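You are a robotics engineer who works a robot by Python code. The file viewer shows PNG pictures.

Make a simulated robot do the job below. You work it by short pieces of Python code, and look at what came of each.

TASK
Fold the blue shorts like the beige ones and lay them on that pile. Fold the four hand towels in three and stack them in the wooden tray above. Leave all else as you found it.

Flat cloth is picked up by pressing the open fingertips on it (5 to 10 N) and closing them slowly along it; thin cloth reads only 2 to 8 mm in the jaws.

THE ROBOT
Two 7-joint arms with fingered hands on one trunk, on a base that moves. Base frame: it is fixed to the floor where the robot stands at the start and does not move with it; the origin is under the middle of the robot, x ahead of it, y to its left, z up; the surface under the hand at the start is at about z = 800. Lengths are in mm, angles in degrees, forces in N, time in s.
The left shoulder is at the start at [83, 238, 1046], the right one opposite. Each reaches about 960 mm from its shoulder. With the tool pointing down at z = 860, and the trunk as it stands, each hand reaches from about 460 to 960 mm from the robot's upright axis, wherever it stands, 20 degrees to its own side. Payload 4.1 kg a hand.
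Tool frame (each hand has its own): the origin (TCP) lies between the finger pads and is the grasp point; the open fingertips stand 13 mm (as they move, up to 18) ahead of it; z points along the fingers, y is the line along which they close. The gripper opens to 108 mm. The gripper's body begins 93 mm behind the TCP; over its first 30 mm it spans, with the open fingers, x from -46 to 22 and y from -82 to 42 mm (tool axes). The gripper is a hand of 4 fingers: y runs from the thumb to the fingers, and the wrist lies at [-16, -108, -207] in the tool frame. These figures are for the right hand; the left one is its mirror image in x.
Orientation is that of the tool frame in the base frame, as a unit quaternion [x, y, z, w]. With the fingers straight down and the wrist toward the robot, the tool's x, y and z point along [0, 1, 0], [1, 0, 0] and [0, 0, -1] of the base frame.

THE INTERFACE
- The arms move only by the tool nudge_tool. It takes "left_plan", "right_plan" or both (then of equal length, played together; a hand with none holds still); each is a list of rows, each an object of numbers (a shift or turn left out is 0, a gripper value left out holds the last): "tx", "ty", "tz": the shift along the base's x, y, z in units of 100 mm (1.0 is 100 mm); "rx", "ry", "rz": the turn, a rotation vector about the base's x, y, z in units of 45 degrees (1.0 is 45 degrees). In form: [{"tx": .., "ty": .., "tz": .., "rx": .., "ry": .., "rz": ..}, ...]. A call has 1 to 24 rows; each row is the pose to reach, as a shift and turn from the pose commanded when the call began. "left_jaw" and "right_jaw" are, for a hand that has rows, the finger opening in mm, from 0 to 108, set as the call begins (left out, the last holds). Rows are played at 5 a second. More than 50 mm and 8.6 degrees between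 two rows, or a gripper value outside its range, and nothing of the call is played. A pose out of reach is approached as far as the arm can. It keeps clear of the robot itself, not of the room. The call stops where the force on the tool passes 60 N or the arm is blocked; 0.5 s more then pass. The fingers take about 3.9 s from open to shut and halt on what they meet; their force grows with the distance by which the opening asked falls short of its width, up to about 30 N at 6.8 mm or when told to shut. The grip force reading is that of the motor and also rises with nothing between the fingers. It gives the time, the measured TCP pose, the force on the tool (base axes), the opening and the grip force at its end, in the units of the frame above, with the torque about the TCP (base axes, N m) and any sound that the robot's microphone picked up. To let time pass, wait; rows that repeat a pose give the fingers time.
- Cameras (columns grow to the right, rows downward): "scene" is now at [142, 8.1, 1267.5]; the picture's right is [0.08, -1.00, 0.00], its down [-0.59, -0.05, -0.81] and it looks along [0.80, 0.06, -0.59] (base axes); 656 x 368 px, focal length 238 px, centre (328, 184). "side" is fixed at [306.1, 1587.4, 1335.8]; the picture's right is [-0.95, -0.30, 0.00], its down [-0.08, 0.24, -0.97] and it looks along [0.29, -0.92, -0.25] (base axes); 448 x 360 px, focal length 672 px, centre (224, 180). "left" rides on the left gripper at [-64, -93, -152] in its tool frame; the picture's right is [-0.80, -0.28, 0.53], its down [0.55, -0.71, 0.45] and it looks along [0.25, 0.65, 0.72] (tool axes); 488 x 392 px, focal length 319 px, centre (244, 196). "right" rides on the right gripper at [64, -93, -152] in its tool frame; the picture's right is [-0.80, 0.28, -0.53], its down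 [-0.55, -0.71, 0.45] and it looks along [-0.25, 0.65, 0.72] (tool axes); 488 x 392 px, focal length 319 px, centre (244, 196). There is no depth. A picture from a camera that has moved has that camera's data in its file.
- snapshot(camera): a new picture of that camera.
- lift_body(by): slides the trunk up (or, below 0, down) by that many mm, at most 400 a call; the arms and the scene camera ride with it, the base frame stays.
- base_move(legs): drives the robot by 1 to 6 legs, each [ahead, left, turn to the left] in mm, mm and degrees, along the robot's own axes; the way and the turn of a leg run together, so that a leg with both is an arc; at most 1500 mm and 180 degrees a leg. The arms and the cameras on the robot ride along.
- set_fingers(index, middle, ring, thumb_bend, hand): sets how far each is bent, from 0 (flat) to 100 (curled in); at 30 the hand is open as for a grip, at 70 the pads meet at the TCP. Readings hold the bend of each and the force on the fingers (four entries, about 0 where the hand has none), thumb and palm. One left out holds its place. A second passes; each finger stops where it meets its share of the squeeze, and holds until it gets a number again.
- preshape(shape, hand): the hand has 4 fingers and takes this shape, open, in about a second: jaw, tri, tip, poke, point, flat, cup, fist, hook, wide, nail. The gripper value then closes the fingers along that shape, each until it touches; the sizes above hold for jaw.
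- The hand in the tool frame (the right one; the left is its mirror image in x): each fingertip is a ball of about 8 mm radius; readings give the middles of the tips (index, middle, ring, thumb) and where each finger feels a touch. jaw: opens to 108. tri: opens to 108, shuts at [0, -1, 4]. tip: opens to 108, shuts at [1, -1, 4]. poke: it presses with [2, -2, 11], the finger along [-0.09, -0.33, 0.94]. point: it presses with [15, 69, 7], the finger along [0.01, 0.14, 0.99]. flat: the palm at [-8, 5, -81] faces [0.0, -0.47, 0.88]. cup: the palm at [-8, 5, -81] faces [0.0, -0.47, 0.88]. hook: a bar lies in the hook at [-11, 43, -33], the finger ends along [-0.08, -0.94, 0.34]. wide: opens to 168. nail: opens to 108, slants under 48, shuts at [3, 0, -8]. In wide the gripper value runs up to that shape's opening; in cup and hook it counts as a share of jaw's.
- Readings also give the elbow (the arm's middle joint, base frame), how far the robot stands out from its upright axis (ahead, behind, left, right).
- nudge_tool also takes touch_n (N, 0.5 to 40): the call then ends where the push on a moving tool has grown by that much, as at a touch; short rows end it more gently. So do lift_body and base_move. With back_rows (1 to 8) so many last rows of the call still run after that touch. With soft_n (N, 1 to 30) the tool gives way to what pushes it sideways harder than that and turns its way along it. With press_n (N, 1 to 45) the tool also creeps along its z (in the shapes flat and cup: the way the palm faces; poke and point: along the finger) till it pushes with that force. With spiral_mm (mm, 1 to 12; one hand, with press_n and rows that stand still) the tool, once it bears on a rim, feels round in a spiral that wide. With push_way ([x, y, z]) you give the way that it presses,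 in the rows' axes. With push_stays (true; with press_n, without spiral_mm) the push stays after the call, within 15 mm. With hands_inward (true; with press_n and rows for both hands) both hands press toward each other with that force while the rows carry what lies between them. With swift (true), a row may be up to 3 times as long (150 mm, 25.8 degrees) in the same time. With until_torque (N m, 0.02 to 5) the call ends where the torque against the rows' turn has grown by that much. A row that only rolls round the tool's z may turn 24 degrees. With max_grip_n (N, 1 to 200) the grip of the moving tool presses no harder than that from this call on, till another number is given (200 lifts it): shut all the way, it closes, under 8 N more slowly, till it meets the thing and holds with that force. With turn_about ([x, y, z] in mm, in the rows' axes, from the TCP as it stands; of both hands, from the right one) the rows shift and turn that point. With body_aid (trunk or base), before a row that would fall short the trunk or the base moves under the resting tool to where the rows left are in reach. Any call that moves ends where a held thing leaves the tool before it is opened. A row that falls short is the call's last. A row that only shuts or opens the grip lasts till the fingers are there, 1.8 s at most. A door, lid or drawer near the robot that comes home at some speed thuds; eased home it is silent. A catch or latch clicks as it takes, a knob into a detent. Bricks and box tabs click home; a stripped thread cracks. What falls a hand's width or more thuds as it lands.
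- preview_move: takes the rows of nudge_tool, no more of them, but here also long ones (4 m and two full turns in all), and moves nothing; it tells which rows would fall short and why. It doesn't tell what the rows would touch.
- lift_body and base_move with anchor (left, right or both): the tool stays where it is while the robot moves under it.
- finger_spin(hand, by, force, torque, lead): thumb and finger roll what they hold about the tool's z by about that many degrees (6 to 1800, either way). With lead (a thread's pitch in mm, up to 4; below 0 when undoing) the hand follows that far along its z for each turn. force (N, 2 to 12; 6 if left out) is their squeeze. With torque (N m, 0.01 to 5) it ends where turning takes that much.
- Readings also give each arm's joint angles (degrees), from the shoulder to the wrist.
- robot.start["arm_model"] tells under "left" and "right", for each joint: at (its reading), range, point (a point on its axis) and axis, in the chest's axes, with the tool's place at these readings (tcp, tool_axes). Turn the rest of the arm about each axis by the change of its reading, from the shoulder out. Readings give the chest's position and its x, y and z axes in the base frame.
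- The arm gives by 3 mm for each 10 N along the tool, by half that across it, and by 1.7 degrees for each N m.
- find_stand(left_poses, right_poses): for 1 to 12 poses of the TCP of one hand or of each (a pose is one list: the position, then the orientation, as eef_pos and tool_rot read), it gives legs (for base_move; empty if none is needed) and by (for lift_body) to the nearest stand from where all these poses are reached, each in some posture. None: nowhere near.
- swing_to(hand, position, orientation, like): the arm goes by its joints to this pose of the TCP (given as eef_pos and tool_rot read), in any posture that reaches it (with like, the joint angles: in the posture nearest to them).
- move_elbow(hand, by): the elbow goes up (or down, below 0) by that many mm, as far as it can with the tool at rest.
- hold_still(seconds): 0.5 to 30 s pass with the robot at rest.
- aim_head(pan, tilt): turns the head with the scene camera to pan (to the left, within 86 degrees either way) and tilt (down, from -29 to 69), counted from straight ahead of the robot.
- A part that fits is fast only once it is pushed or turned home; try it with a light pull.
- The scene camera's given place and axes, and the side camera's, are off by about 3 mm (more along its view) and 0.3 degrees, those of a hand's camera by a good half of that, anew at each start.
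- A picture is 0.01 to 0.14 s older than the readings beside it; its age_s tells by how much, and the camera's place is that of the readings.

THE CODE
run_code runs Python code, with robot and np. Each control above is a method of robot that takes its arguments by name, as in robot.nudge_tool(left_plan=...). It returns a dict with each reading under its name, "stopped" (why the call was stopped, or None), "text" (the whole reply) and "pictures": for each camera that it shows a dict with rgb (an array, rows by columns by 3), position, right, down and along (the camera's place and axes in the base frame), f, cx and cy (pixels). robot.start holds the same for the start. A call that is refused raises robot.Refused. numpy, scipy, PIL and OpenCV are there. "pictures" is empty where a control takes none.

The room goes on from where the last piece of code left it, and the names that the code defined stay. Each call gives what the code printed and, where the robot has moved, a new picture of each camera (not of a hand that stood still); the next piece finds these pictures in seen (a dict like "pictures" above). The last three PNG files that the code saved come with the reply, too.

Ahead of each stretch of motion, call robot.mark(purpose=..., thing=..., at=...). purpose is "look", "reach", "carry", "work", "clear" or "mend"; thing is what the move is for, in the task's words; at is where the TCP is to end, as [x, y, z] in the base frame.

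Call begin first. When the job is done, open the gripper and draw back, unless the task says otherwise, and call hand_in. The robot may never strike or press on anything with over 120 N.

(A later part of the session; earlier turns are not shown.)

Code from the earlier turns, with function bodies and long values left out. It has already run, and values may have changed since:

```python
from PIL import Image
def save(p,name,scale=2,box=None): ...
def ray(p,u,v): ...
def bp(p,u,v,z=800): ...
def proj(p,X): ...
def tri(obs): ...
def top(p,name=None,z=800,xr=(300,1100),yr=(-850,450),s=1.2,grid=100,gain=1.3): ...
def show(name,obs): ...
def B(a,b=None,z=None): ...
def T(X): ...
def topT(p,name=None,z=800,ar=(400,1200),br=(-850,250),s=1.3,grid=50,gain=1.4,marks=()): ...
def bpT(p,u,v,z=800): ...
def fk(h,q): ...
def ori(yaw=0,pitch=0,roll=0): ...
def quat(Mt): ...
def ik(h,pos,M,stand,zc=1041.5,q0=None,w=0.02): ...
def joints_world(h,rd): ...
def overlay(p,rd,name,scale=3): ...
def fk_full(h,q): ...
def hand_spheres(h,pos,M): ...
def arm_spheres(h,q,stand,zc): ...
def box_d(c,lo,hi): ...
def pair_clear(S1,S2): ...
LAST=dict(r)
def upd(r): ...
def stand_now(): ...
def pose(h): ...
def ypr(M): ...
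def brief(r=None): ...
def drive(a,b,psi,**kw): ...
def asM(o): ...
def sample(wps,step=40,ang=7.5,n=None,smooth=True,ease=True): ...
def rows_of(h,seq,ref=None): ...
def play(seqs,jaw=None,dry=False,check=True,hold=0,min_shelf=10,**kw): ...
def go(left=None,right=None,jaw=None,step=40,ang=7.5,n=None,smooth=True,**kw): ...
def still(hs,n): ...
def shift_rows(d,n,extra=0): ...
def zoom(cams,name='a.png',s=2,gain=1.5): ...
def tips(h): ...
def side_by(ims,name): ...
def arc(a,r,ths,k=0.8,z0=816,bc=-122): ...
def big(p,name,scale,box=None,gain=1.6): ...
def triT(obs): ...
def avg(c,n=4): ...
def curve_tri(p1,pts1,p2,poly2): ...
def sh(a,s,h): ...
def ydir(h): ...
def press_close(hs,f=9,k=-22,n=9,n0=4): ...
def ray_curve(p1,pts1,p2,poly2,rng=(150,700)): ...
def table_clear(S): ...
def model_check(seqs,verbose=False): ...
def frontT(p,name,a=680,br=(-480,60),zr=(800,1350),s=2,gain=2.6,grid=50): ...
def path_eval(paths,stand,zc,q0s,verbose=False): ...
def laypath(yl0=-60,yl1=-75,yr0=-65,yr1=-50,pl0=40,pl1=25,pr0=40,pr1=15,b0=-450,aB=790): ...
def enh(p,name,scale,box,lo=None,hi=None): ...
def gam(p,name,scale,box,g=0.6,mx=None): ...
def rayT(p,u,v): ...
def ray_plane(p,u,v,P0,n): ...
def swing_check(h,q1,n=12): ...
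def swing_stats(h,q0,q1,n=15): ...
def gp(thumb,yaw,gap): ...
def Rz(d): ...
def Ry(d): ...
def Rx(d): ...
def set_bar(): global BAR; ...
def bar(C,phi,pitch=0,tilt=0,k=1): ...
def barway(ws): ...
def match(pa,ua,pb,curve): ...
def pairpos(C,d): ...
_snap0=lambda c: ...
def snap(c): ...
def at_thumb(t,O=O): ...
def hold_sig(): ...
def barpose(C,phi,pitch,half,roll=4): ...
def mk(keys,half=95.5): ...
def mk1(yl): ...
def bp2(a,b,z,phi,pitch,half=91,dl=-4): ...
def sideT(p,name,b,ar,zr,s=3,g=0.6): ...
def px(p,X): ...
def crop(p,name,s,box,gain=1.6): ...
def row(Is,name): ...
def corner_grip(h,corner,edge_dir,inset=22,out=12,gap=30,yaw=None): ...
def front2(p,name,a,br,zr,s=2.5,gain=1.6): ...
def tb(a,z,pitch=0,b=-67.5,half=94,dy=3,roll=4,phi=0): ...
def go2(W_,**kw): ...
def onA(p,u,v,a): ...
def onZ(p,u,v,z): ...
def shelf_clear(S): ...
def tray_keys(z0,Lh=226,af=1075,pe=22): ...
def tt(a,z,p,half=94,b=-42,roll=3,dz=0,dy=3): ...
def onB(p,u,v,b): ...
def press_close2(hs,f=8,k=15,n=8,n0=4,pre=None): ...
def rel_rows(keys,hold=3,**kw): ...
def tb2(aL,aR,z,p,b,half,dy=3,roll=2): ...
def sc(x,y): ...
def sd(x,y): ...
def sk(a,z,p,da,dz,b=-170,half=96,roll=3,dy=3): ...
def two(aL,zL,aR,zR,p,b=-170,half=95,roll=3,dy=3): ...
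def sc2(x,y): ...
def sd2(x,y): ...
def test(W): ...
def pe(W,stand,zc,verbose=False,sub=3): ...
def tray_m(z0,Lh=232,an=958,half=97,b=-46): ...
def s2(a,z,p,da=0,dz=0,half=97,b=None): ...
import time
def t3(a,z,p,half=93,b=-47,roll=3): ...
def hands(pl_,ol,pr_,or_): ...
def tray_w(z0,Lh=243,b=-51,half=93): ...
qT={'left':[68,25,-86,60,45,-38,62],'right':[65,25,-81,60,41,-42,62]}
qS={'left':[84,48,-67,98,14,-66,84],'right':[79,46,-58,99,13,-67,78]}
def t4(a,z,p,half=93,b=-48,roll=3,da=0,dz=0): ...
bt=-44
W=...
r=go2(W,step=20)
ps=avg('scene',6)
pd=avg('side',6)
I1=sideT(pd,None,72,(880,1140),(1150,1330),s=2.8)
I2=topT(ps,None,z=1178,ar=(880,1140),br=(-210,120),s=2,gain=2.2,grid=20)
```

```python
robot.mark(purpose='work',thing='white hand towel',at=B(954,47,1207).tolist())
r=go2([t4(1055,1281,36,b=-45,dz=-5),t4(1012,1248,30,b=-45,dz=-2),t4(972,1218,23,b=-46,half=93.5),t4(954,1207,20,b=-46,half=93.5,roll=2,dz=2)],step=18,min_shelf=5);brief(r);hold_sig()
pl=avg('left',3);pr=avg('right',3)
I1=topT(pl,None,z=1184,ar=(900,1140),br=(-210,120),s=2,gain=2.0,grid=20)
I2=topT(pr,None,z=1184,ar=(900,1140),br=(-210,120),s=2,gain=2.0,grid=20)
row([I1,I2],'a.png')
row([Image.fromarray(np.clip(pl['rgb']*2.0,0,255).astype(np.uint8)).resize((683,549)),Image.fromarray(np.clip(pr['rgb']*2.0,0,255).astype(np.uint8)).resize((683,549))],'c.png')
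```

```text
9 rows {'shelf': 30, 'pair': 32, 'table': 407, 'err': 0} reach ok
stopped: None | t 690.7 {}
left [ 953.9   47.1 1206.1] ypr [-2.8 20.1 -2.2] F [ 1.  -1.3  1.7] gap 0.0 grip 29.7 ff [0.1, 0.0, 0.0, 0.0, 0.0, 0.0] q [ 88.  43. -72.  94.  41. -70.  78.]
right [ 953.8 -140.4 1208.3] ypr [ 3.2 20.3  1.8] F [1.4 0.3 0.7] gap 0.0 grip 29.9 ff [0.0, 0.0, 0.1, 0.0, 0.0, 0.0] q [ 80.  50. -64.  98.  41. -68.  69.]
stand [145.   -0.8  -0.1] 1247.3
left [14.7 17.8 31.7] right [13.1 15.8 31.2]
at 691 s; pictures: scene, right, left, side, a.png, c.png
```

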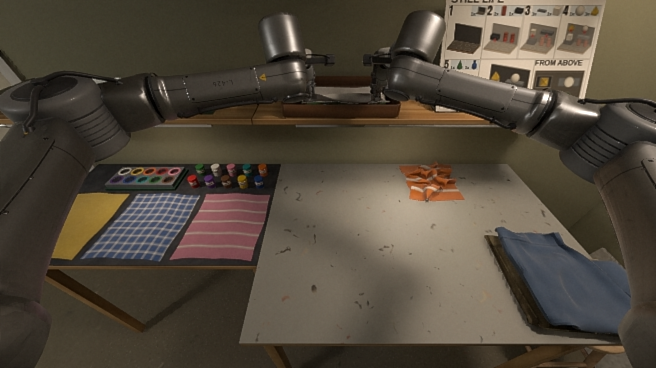

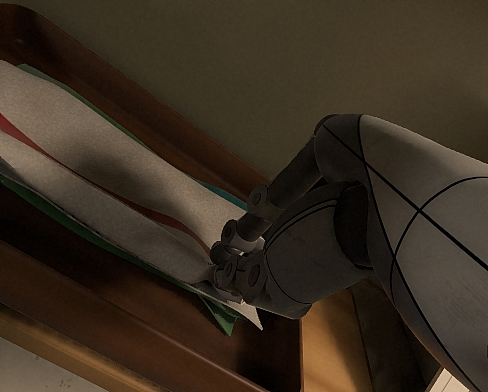

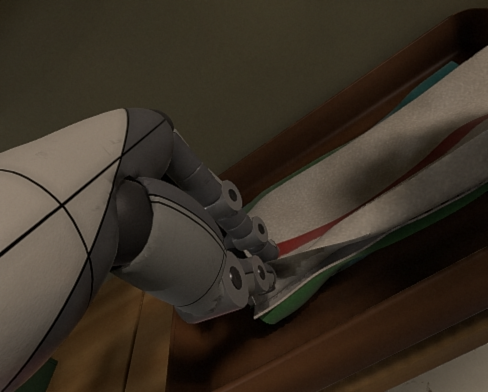

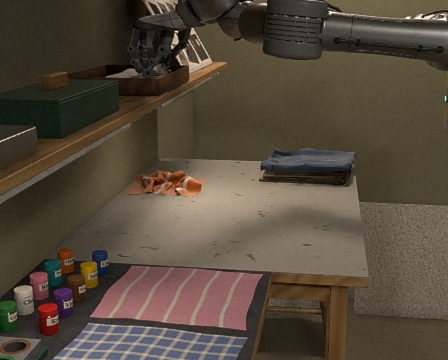

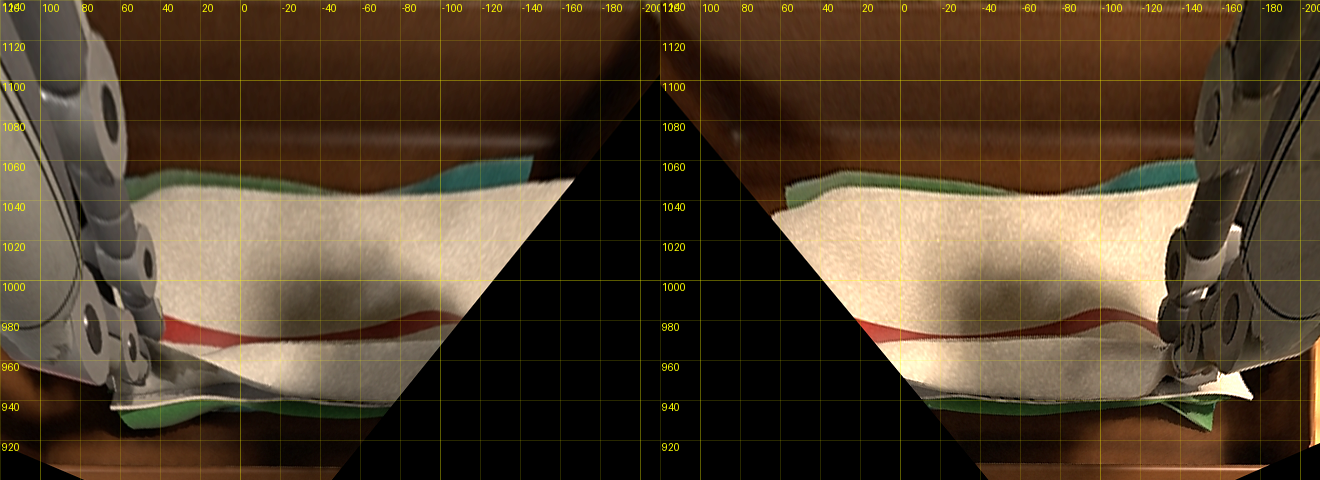

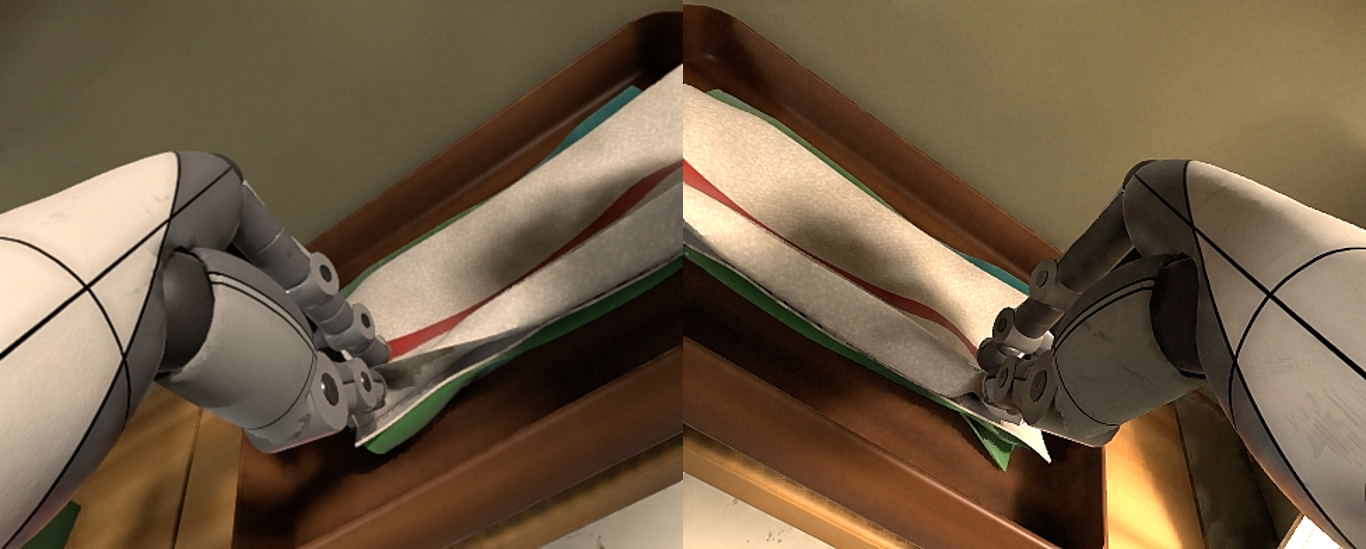

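```python
robot.mark(purpose='clear',thing='white hand towel',at=B(912,60,1292).tolist())
seq=rel_rows([t4(954,1216,20,b=-46,half=94,roll=2),t4(952,1240,18,b=-46,half=96),t4(938,1272,15,b=-47,half=102),t4(912,1294,13,b=-48,half=108)],hold=3,step=15)
r=play(seq,jaw=30,min_shelf=5);brief(r)
ps=avg('scene',6);pd=avg('side',6);pl=avg('left',3);pr=avg('right',3)
sideT(pd,'b.png',-50,(900,1140),(1140,1230),s=5)
I1=topT(pl,None,z=1180,ar=(900,1140),br=(-210,120),s=2,gain=2.0,grid=20)
I2=topT(pr,None,z=1180,ar=(900,1140),br=(-210,120),s=2,gain=2.0,grid=20)
row([I1,I2],'a.png')
row([Image.fromarray(np.clip(pl['rgb']*2.0,0,255).astype(np.uint8)).resize((683,549)),Image.fromarray(np.clip(pr['rgb']*2.0,0,255).astype(np.uint8)).resize((683,549))],'c.png')
```

```text
10 rows {'shelf': 30, 'pair': 32, 'table': 412, 'err': 0} reach ok
stopped: None | t 694.2 {}
left [ 912.4   60.4 1294.2] ypr [-3.  12.9 -2.6] F [ 1.3 -1.2  0.7] gap 32.5 grip 0.0 ff [0.1, 0.1, 0.0, 0.1, 0.1, 0.0] q [ 96.  46. -67.  95.  59. -78.  70.]
right [ 912.  -155.9 1294.4] ypr [ 2.9 13.1  3.1] F [1.8 2.5 1.2] gap 30.4 grip 0.0 ff [0.0, 0.0, 0.1, 0.0, 0.1, 0.1] q [ 88.  54. -58.  99.  59. -78.  62.]
stand [145.   -0.8  -0.1] 1247.1
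at 694 s; pictures: scene, right, left, side, b.png, a.png, c.png
```

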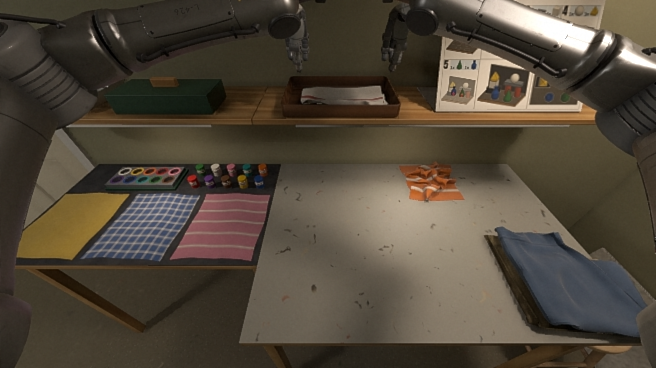

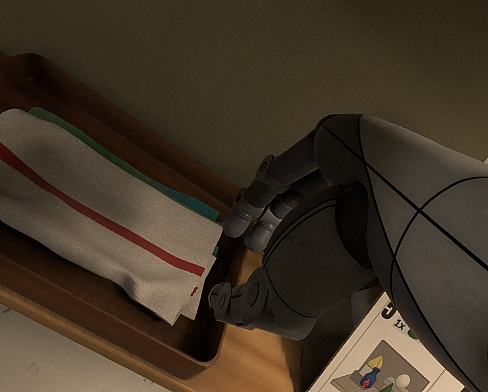

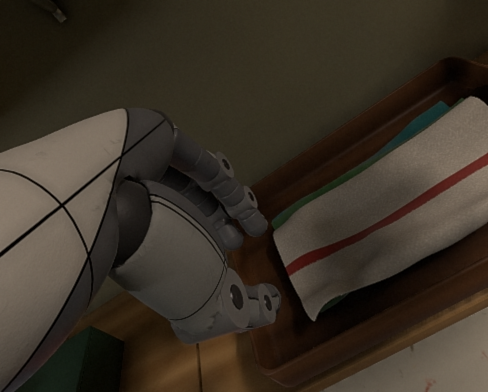

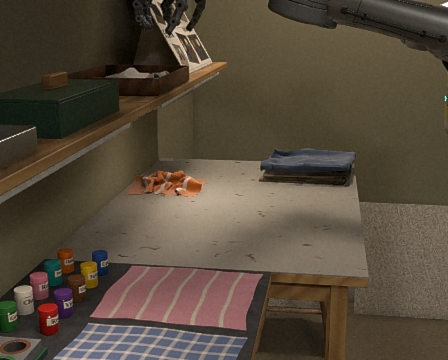

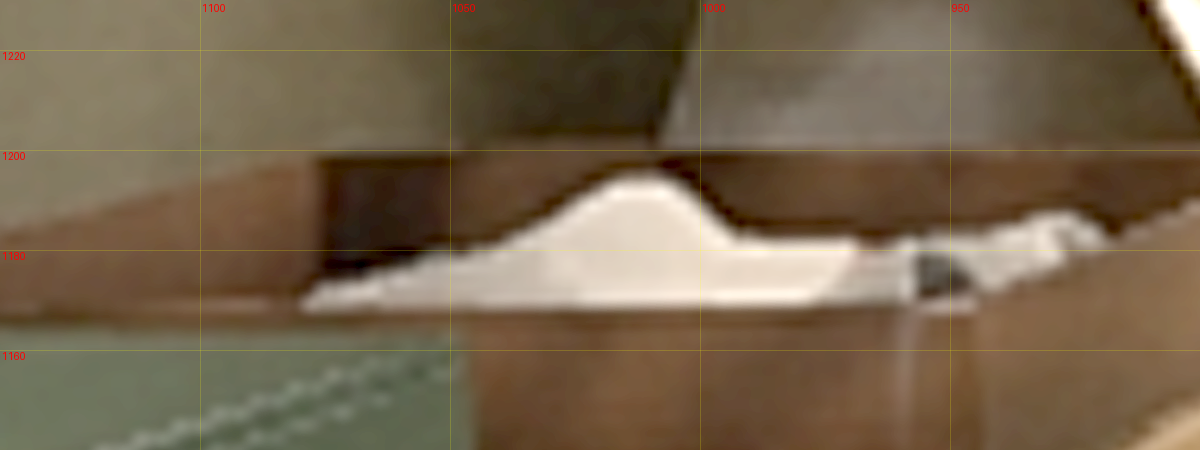

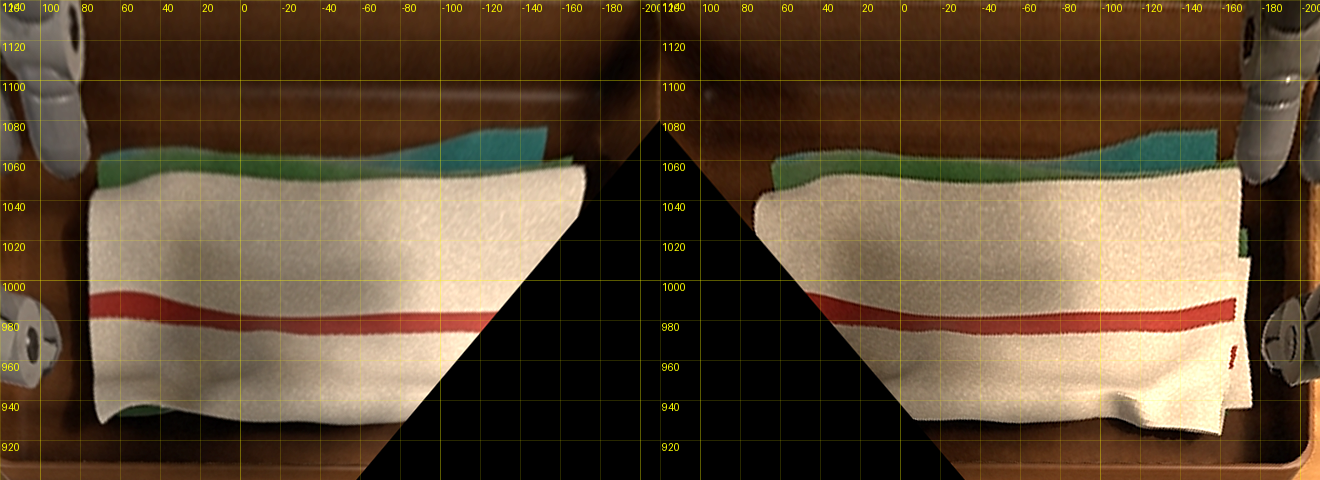

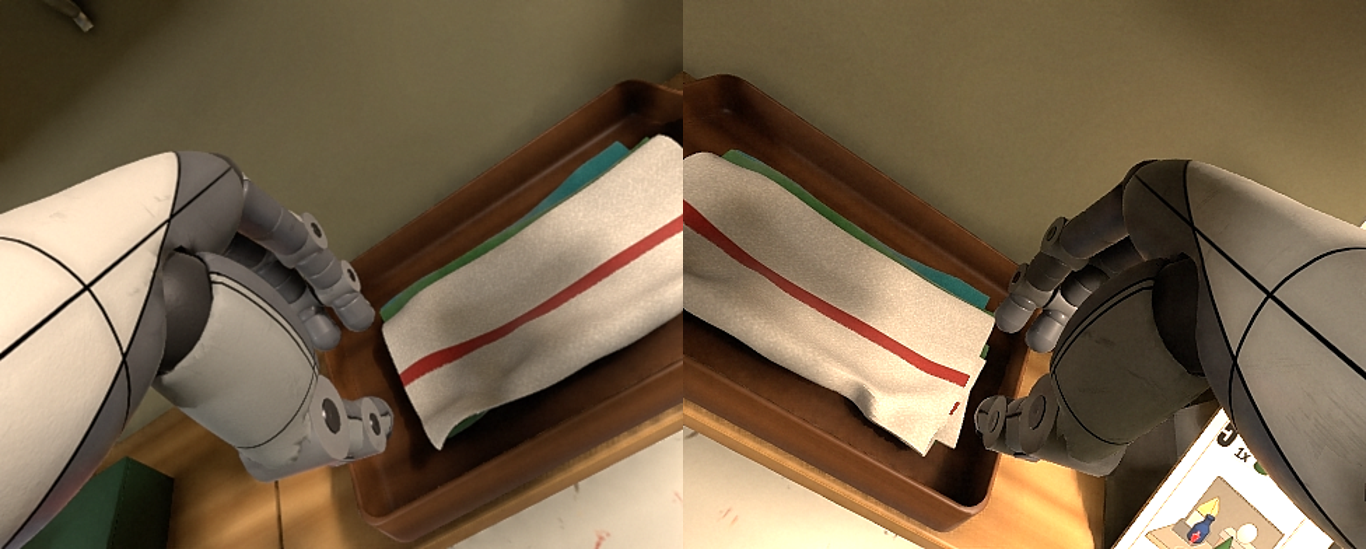

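```python
robot.mark(purpose='reach',thing='orange hand towel',at=B(862,-343,884).tolist())
W=[tb(852,1286,14,b=-46,half=106,roll=3),tb(805,1195,14,b=-44,half=100,roll=3),tb(795,1085,10,b=-42,half=96,roll=3),tb(815,965,5,b=-41,half=90,dy=4,roll=3),tb(860,886,3,b=-41,half=84,dy=6,roll=3)]
r=go2(W,step=42,jaw=42,min_shelf=15);brief(r)
r=drive(143,-385,0);brief(r)
pl=avg('left',4);pr=avg('right',4);ps=avg('scene',4)
I1=topT(pl,None,z=802,ar=(870,1070),br=(-480,-280),s=3.2,gain=1.3,grid=20)
I2=topT(pr,None,z=802,ar=(870,1070),br=(-580,-380),s=3.2,gain=1.3,grid=20)
row([I1,I2],'a.png')
row([Image.fromarray(np.clip(pl['rgb']*1.4,0,255).astype(np.uint8)).resize((683,549)),Image.fromarray(np.clip(pr['rgb']*1.4,0,255).astype(np.uint8)).resize((683,549))],'c.png')
```

```text
13 rows {'shelf': 53, 'pair': 27, 'table': 180, 'err': 0} reach ok
stopped: None | t 697.8 {}
left [860.2  42.9 885.9] ypr [-6.   2.9 -3.2] F [-0.  -0.9 -0.2] gap 43.0 grip 0.0 ff [0.0, 0.0, 0.0, 0.0, 0.0, 0.0] q [ 66.  37. -84.  96.  30. -61.  86.]
right [ 861.1 -123.8  886. ] ypr [5.9 2.8 3. ] F [ 0.1  1.  -1. ] gap 40.5 grip 0.0 ff [0.1, 0.0, 0.1, 0.0, 0.0, 0.0] q [ 58.  44. -75.  99.  30. -60.  76.]
stand [145.   -0.8  -0.1] 1247.5
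stopped: None | t 700.7 {}
left [ 858.3 -344.6  885.9] ypr [-5.6  2.9 -3.2] F [ 1.7  0.  -0.8] gap 43.0 grip 0.0 ff [0.0, 0.0, 0.1, 0.0, 0.1, 0.0] q [ 66.  37. -84.  96.  30. -61.  86.]
right [ 859.8 -511.9  885.7] ypr [6.3 2.8 3.1] F [-0.6  1.5  2.2] gap 40.5 grip 0.0 ff [0.1, 0.0, 0.1, 0.1, 0.0, 0.0] q [ 58.  44. -75.  99.  30. -60.  76.]
stand [ 143.5 -391.6    0.4] 1247.5
at 701 s; pictures: scene, right, left, side, a.png, c.png
```

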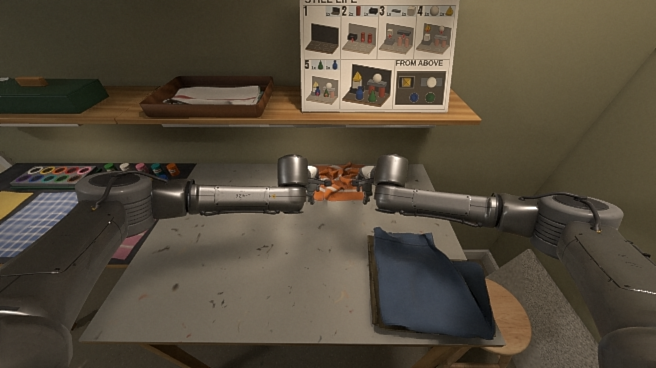

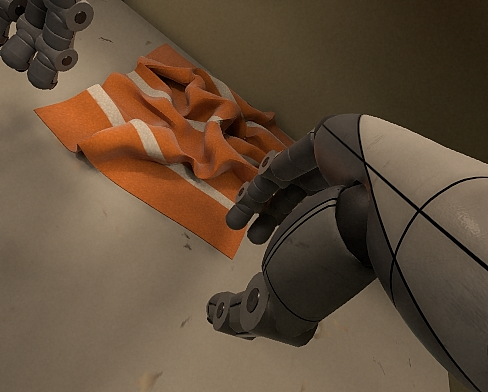

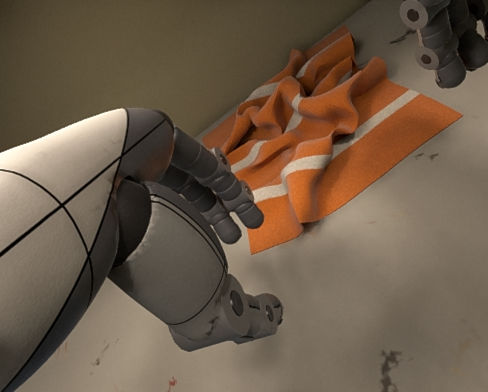

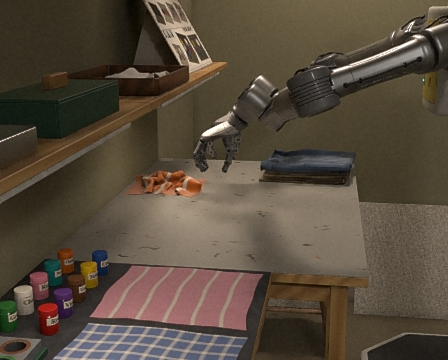

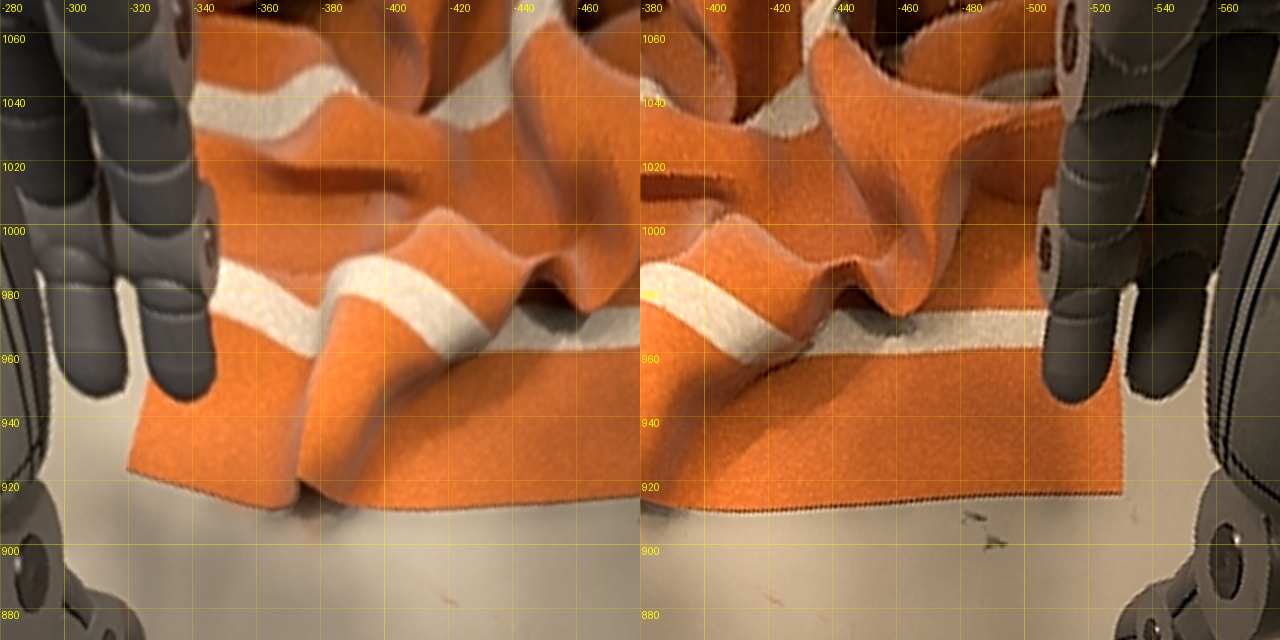

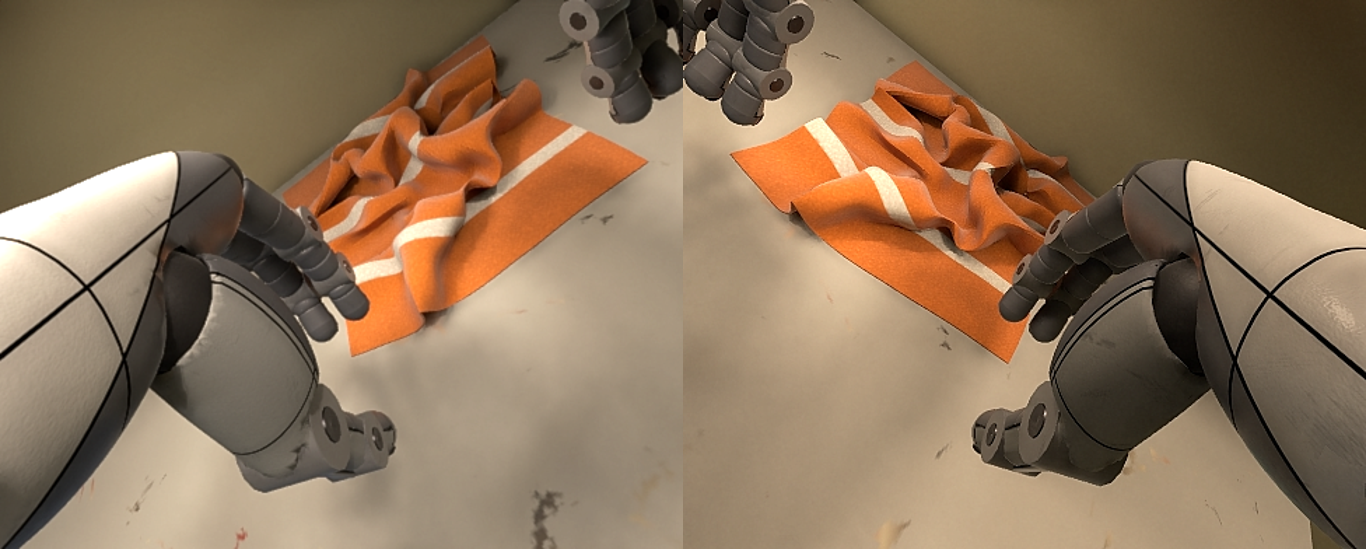

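```python
gl=gp((924.5,-346),-13,42);gr=gp((924,-505),5,42);print(gl,gr)
oL=ori(-13,3,-2);oR=ori(5,3,2)
WL=[((gl[0]-28,gl[1]+5,868),ori(-11,3,-2.5)),((gl[0]-2,gl[1],842),oL),((gl[0],gl[1],818),oL)]
WR=[((gr[0]-28,gr[1]-3,868),oR),((gr[0]-2,gr[1],842),oR),((gr[0],gr[1],818),oR)]
q0s=qT;print(pe([hands((gl[0]+18.5,gl[1]-4.3,814),(-13,3,-2),(gr[0]+19,gr[1]+1.7,814),(5,3,2))],stand_now()[0],1247,sub=1))
robot.mark(purpose='reach',thing='orange hand towel',at=B(gl[0],gl[1],817).tolist())
r=go(left=WL,right=WR,n=6);brief(r);print(np.round(tips('left')),np.round(tips('right')))
pl=avg('left',3);pr=avg('right',3)
row([crop(pl,None,3,(150,150,370,380),1.5),crop(pr,None,3,(118,150,338,380),1.5)],'a.png')
```

```text
[ 952.8 -352.5] [ 952.9 -502.5]
{'err': 0, 'jm': 42, 'body': 514, 'shelf': 48, 'pair': 10, 'table': 108}
6 rows {'shelf': 37, 'pair': 16, 'table': 112, 'err': 0} reach ok
stopped: None | t 703.1 {}
left [ 952.5 -352.   817.7] ypr [-13.1   3.   -2.2] F [ 0.3  0.6 -0.7] gap 43.0 grip 0.0 ff [0.0, 0.0, 0.0, 0.0, 0.0, 0.0] q [ 67.  25. -87.  64.  40. -39.  67.]
right [ 952.3 -501.8  818.5] ypr [5.3 3.  1.9] F [0.5 1.2 0.4] gap 40.5 grip 0.0 ff [0.1, 0.0, 0.1, 0.1, 0.0, 0.0] q [ 61.  30. -77.  69.  34. -46.  68.]
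stand [ 143.5 -391.6    0.4] 1246.9
[[ 978. -367.  816.]
 [ 982. -348.  814.]
 [ 987. -331.  818.]
 [ 924. -344.  814.]] [[ 980. -490.  816.]
 [ 982. -509.  816.]
 [ 984. -527.  820.]
 [ 924. -506.  814.]]
at 703 s; pictures: scene, right, left, side, a.png
```

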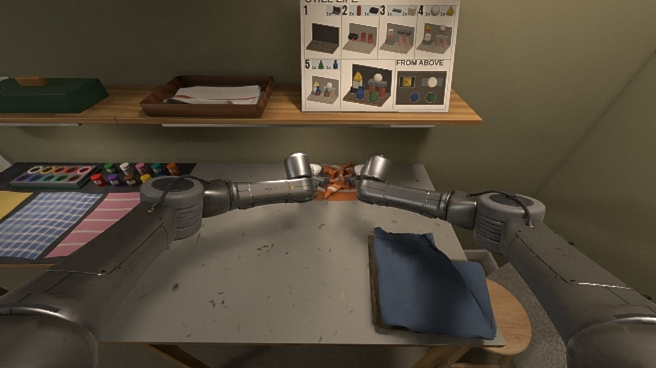

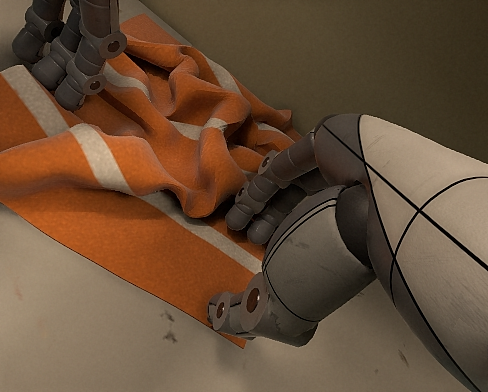

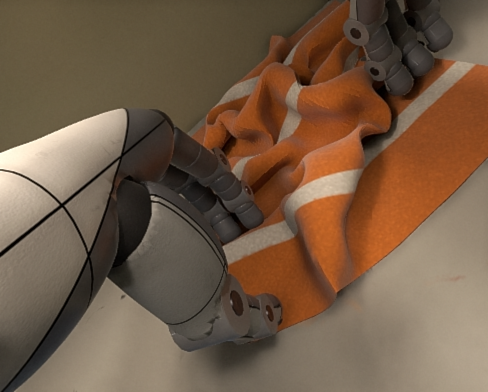

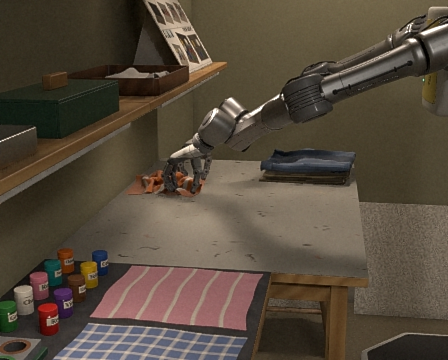

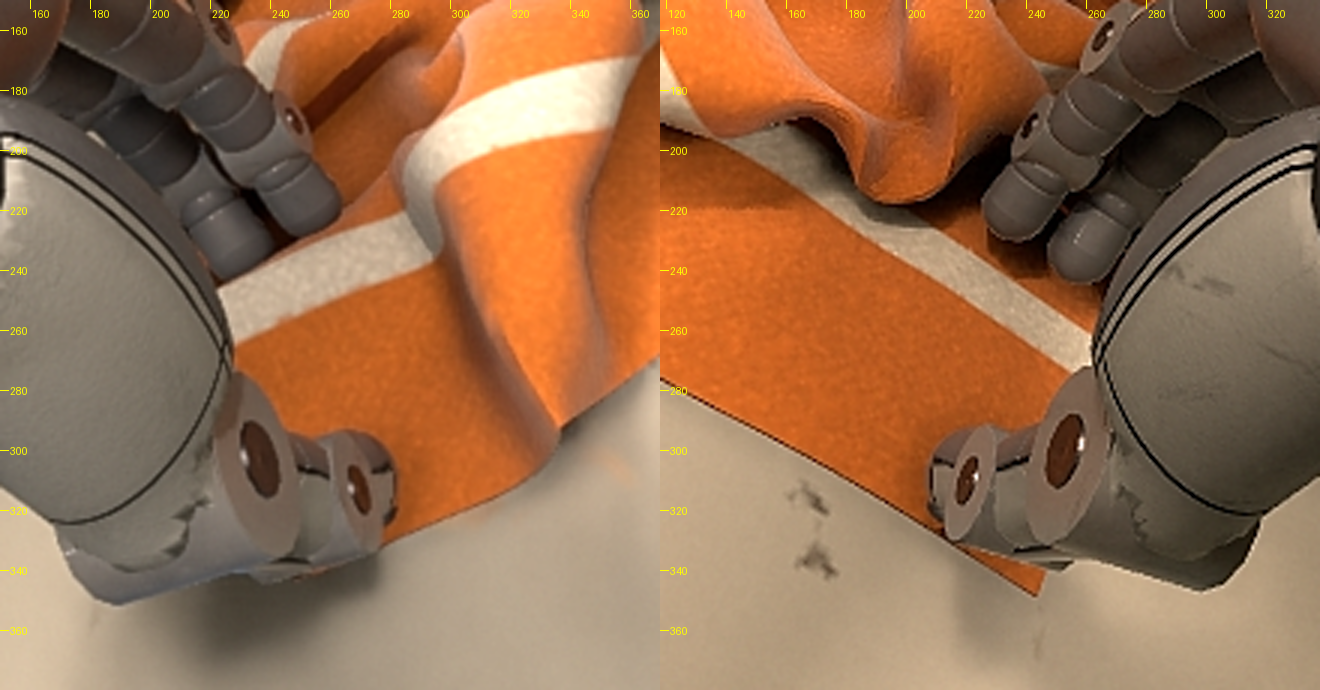

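```python
robot.mark(purpose='work',thing='orange hand towel',at=B(gl[0]+18,gl[1]-4,814).tolist())
r=press_close2(['left','right'],f=8,k=19,n=9,n0=4,pre={'left':(1,-0.5,-2),'right':(0.5,-0.5,-2.5)})
print(LAST['left_fingertips'],LAST['right_fingertips'])
pl=avg('left',3);pr=avg('right',3)
row([crop(pl,None,3,(150,150,370,380),1.5),crop(pr,None,3,(118,150,338,380),1.5)],'a.png')
```

```text
stopped: None | t 704.5 {}
left [ 952.5 -352.6  814.6] ypr [-13.1   2.8  -2.1] F [-0.7 -0.4 11.6] gap 42.0 grip 0.0 ff [0.1, 0.1, 0.1, 0.0, 0.0, 0.1] q [ 67.  24. -87.  62.  41. -39.  66.]
right [ 952.6 -502.2  814.9] ypr [5.3 2.7 2. ] F [-0.7  1.2  7.7] gap 42.8 grip 0.1 ff [0.1, 0.0, 0.0, 0.0, 0.0, 0.0] q [ 61.  30. -77.  67.  35. -46.  67.]
stand [ 143.4 -391.5    0.4] 1247.0
[array([[ 978., -368.,  812.],
       [ 982., -349.,  811.],
       [ 987., -332.,  815.],
       [ 924., -345.,  811.]]), array([[ 980., -490.,  812.],
       [ 983., -509.,  812.],
       [ 984., -527.,  816.],
       [ 924., -507.,  810.]])]
stopped: None | t 707.0 {}
left [ 971.1 -357.   815. ] ypr [-13.2   3.   -2.2] F [-0.3 -1.6  7.2] gap 0.0 grip 29.7 ff [0.1, 0.0, 0.1, 0.1, 0.0, 0.0] q [ 68.  20. -87.  55.  45. -36.  62.]
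right [ 971.2 -500.4  815.4] ypr [5.3 2.9 1.8] F [-2.   0.8  7.9] gap 0.0 grip 30.3 ff [0.1, 0.0, 0.0, 0.0, 0.1, 0.0] q [ 62.  27. -78.  61.  38. -43.  64.]
stand [ 143.5 -391.6    0.4] 1247.0
left [17.4 19.5 30.9] right [15.2 16.  30.4] 
[[-7.9, 1.4, 3.8], [9.4, 3.7, 4.5], [27.8, 0.7, 0.3], [0.7, -13.7, 3.9]] [[8.5, 1.0, 3.8], [-8.8, 0.5, 5.7], [-26.7, 0.3, -0.2], [0.8, -12.1, 3.5]]
at 707 s; pictures: scene, right, left, side, a.png
```

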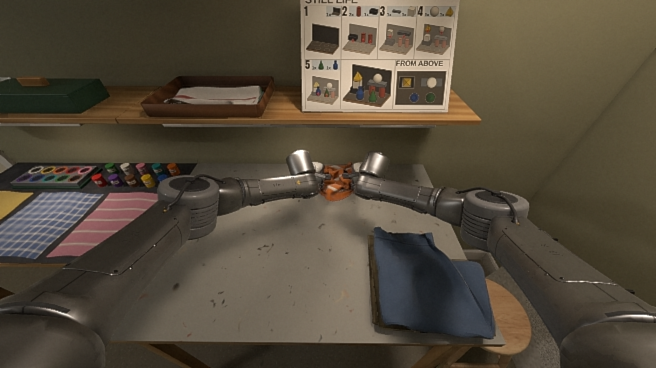

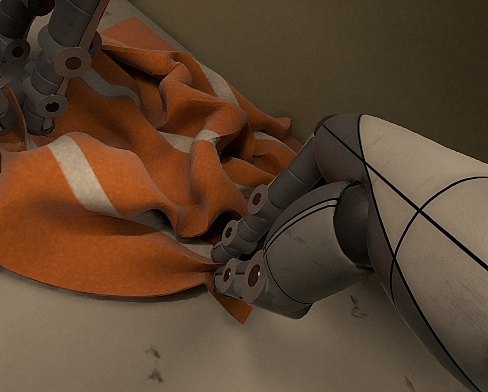

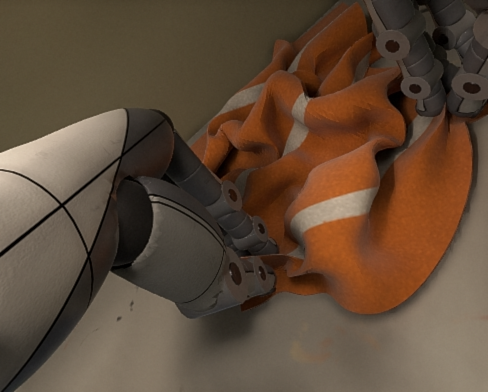

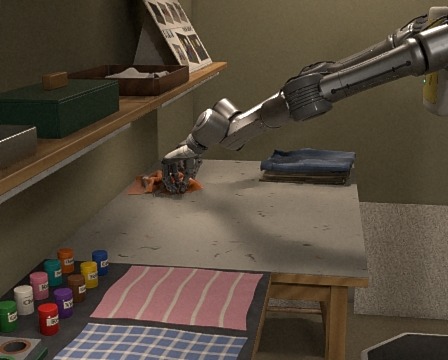

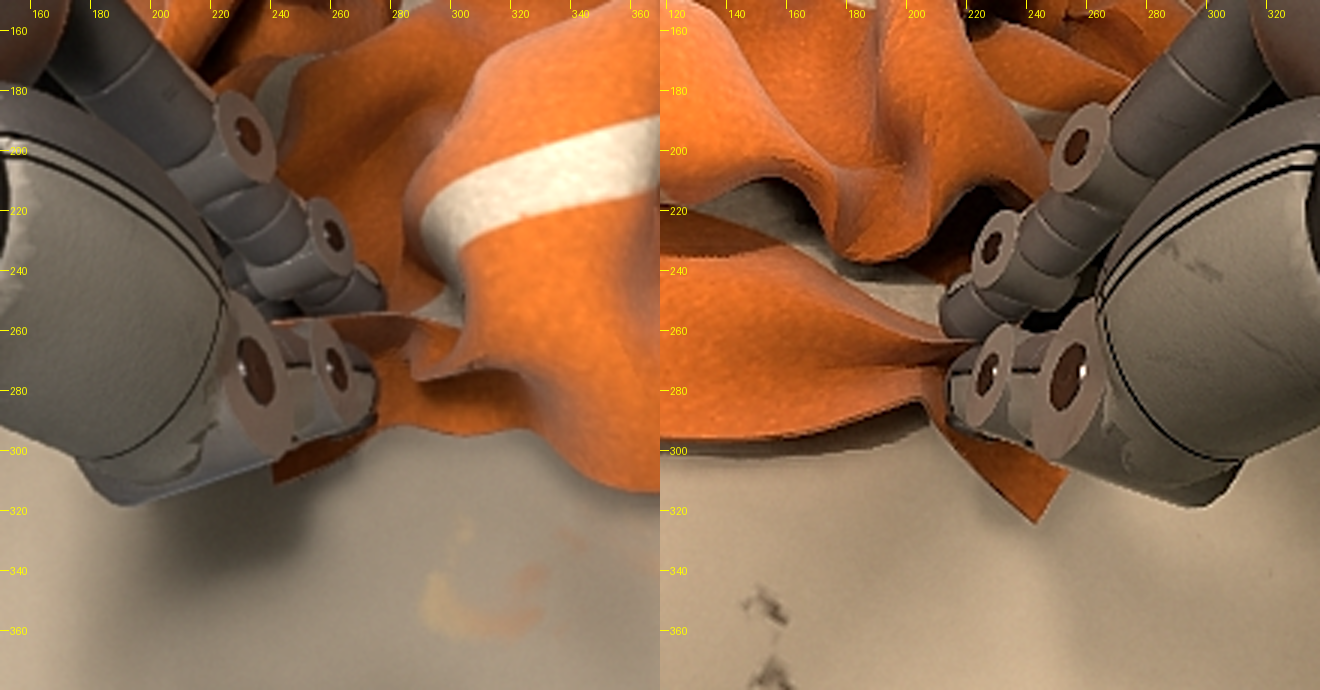

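```python
robot.mark(purpose='work',thing='orange hand towel',at=B(780,-251,1020).tolist())
W=[hands((966,-351,833),(-12,3,-2.3),(966,-498,833),(5,3,2.3)),tb(930,868,3,b=-398,half=81,dy=6,roll=3),tb(858,935,2,b=-352,half=90,dy=4,roll=3),tb(780,1020,2,b=-345,half=94,roll=3)]
r=go2(W,step=30);brief(r);hold_sig()
pl=avg('left',3);pr=avg('right',3);ps=avg('scene',4);pd=avg('side',4)
I1=topT(pl,None,z=802,ar=(760,1020),br=(-530,-190),s=2,gain=1.3,grid=20)
I2=topT(pr,None,z=802,ar=(760,1020),br=(-530,-190),s=2,gain=1.3,grid=20)
row([I1,I2],'a.png')
I1=sideT(pd,None,-225,(700,1000),(780,1060),s=2.2,g=1);I2=front2(ps,None,775,(-510,-190),(800,1080),s=2.2,gain=1.8);row([I1,I2],'b.png')
```

```text
11 rows {'shelf': 36, 'pair': 17, 'table': 147, 'err': 0} reach ok
stopped: None | t 710.8 {}
left [ 780.  -250.9 1016.8] ypr [-2.9  1.9 -3.1] F [-0.4 -1.  -2.1] gap 0.0 grip 30.1 ff [0.1, 0.0, 0.1, 0.0, 0.0, 0.1] q [ 70.  59. -77. 124.  41. -72.  88.]
right [ 780.7 -438.9 1014.6] ypr [2.8 2.2 2.8] F [-1.1  1.4 -0.4] gap 0.0 grip 30.5 ff [0.1, 0.0, 0.0, 0.0, 0.0, 0.0] q [ 67.  43. -70. 119.  38. -86.  87.]
stand [ 143.5 -391.6    0.4] 1248.5
left [15.7 14.2 29.9] right [16.1 15.2 29.1]
at 711 s; pictures: scene, right, left, side, a.png, b.png
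```

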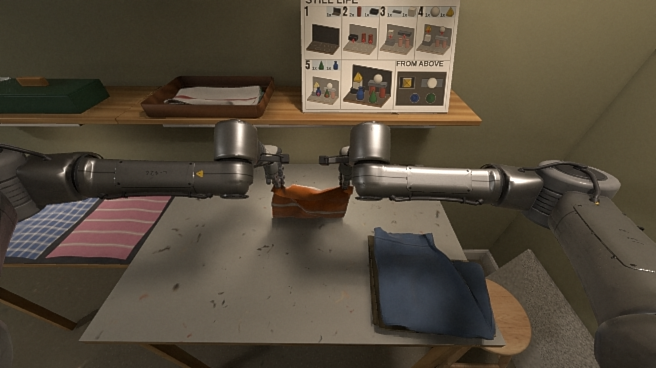

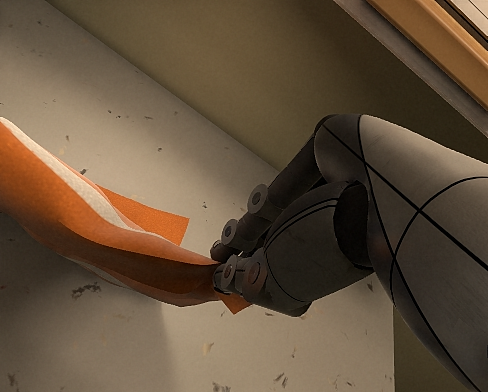

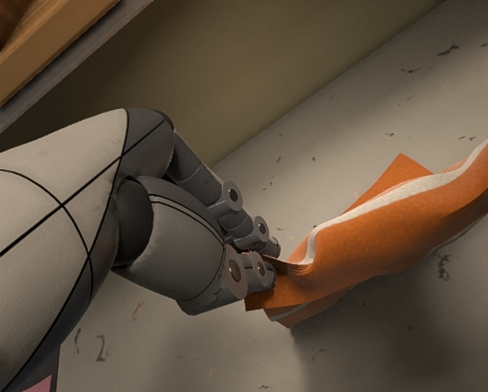

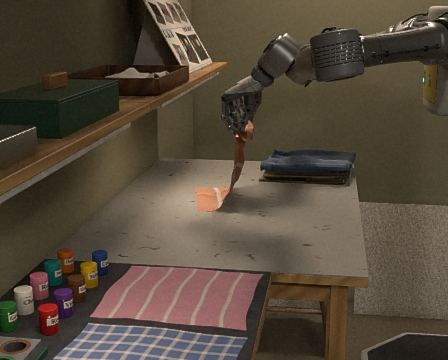

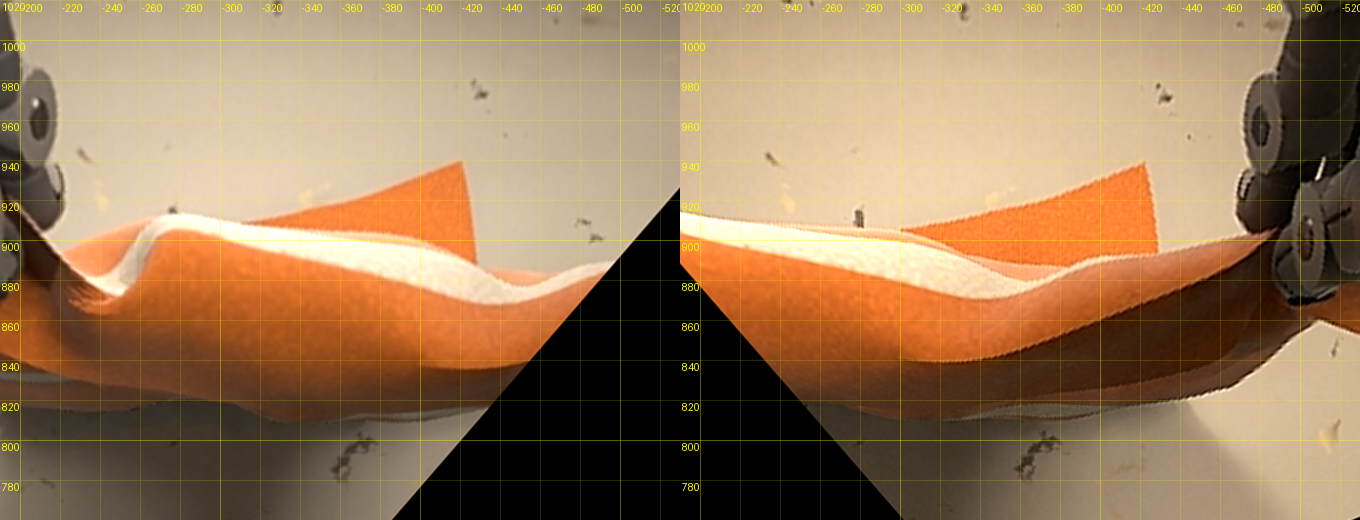

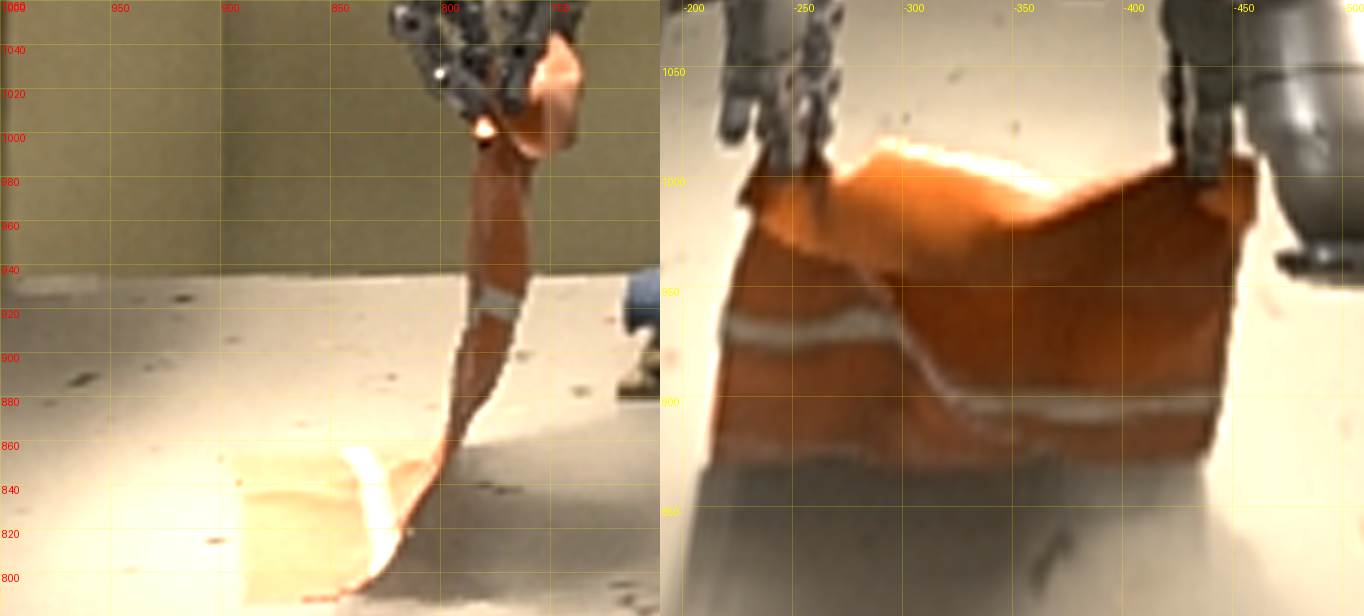

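```python
q0s=qS
def tray_far(z0,Lh=246,b=-48,half=93,pt=60,zt=None):
    zt=zt or z0+Lh+14
    K=[(820,1340,35),(850,zt-8,45),(930,zt,52),(1000,zt,pt-3),(1052,zt-2,pt),(1058,z0+Lh,pt),(1035,z0+Lh-18,pt-4),(990,z0+Lh-62,48),(945,z0+125,41),(938,z0+112,39),(965,z0+98,35),(1010,z0+62,28),(1060,z0+26,20)]
    return K
for st_,zc_ in [((145,-45,0),1247),((145,-45,0),1330),((110,-45,0),1330)]:
  for pt in (58,64,70):
    K=tray_far(1184,pt=pt)
    print(st_,zc_,pt,pe([tt(*k,half=93,b=-48) for k in K],st_,zc_,sub=2))
K=tray_far(1184,pt=64)
for k in K: print(k,pe([tt(*k,half=93,b=-48)],(145,-45,0),1247,sub=1))
```

```text
(145, -45, 0) 1247 58 {'err': 0, 'jm': 21, 'body': 414, 'shelf': 23, 'pair': 27, 'table': 406}
(145, -45, 0) 1247 64 {'err': 0, 'jm': 21, 'body': 414, 'shelf': 23, 'pair': 25, 'table': 408}
(145, -45, 0) 1247 70 {'err': 0, 'jm': 21, 'body': 414, 'shelf': 23, 'pair': 23, 'table': 405}
(145, -45, 0) 1330 58 {'err': 0, 'jm': 17, 'body': 416, 'shelf': 23, 'pair': 27, 'table': 442}
(145, -45, 0) 1330 64 {'err': 0, 'jm': 17, 'body': 416, 'shelf': 23, 'pair': 25, 'table': 446}
(145, -45, 0) 1330 70 {'err': 0, 'jm': 17, 'body': 416, 'shelf': 23, 'pair': 23, 'table': 444}
(110, -45, 0) 1330 58 {'err': 0, 'jm': 24, 'body': 449, 'shelf': 23, 'pair': 27, 'table': 443}
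(110, -45, 0) 1330 64 {'err': 0, 'jm': 24, 'body': 449, 'shelf': 23, 'pair': 25, 'table': 447}
(110, -45, 0) 1330 70 {'err': 0, 'jm': 24, 'body': 449, 'shelf': 23, 'pair': 23, 'table': 445}
(820, 1340, 35) {'err': 0, 'jm': 21, 'body': 414, 'shelf': 130, 'pair': 33, 'table': 427}
(850, 1436, 45) {'err': 0, 'jm': 29, 'body': 439, 'shelf': 47, 'pair': 31, 'table': 440}
(930, 1444, 52) {'err': 0, 'jm': 44, 'body': 509, 'shelf': 23, 'pair': 29, 'table': 434}
(1000, 1444, 61) {'err': 0, 'jm': 58, 'body': 546, 'shelf': 33, 'pair': 26, 'table': 421}
(1052, 1442, 64) {'err': 0, 'jm': 60, 'body': 558, 'shelf': 38, 'pair': 25, 'table': 418}
(1058, 1430, 64) {'err': 0, 'jm': 60, 'body': 560, 'shelf': 50, 'pair': 25, 'table': 415}
(1035, 1412, 60) {'err': 0, 'jm': 62, 'body': 555, 'shelf': 63, 'pair': 27, 'table': 414}
(990, 1368, 48) {'err': 0, 'jm': 52, 'body': 542, 'shelf': 95, 'pair': 30, 'table': 416}
(945, 1309, 41) {'err': 0, 'jm': 42, 'body': 527, 'shelf': 109, 'pair': 32, 'table': 405}
(938, 1296, 39) {'err': 0, 'jm': 41, 'body': 523, 'shelf': 95, 'pair': 32, 'table': 403}
(965, 1282, 35) {'err': 0, 'jm': 46, 'body': 539, 'shelf': 92, 'pair': 33, 'table': 405}
(1010, 1246, 28) {'err': 0, 'jm': 51, 'body': 549, 'shelf': 79, 'pair': 34, 'table': 404}
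(1060, 1210, 20) {'err': 0, 'jm': 54, 'body': 558, 'shelf': 43, 'pair': 35, 'table': 405}
at 711 s; pictures: none, as the robot has not moved
```

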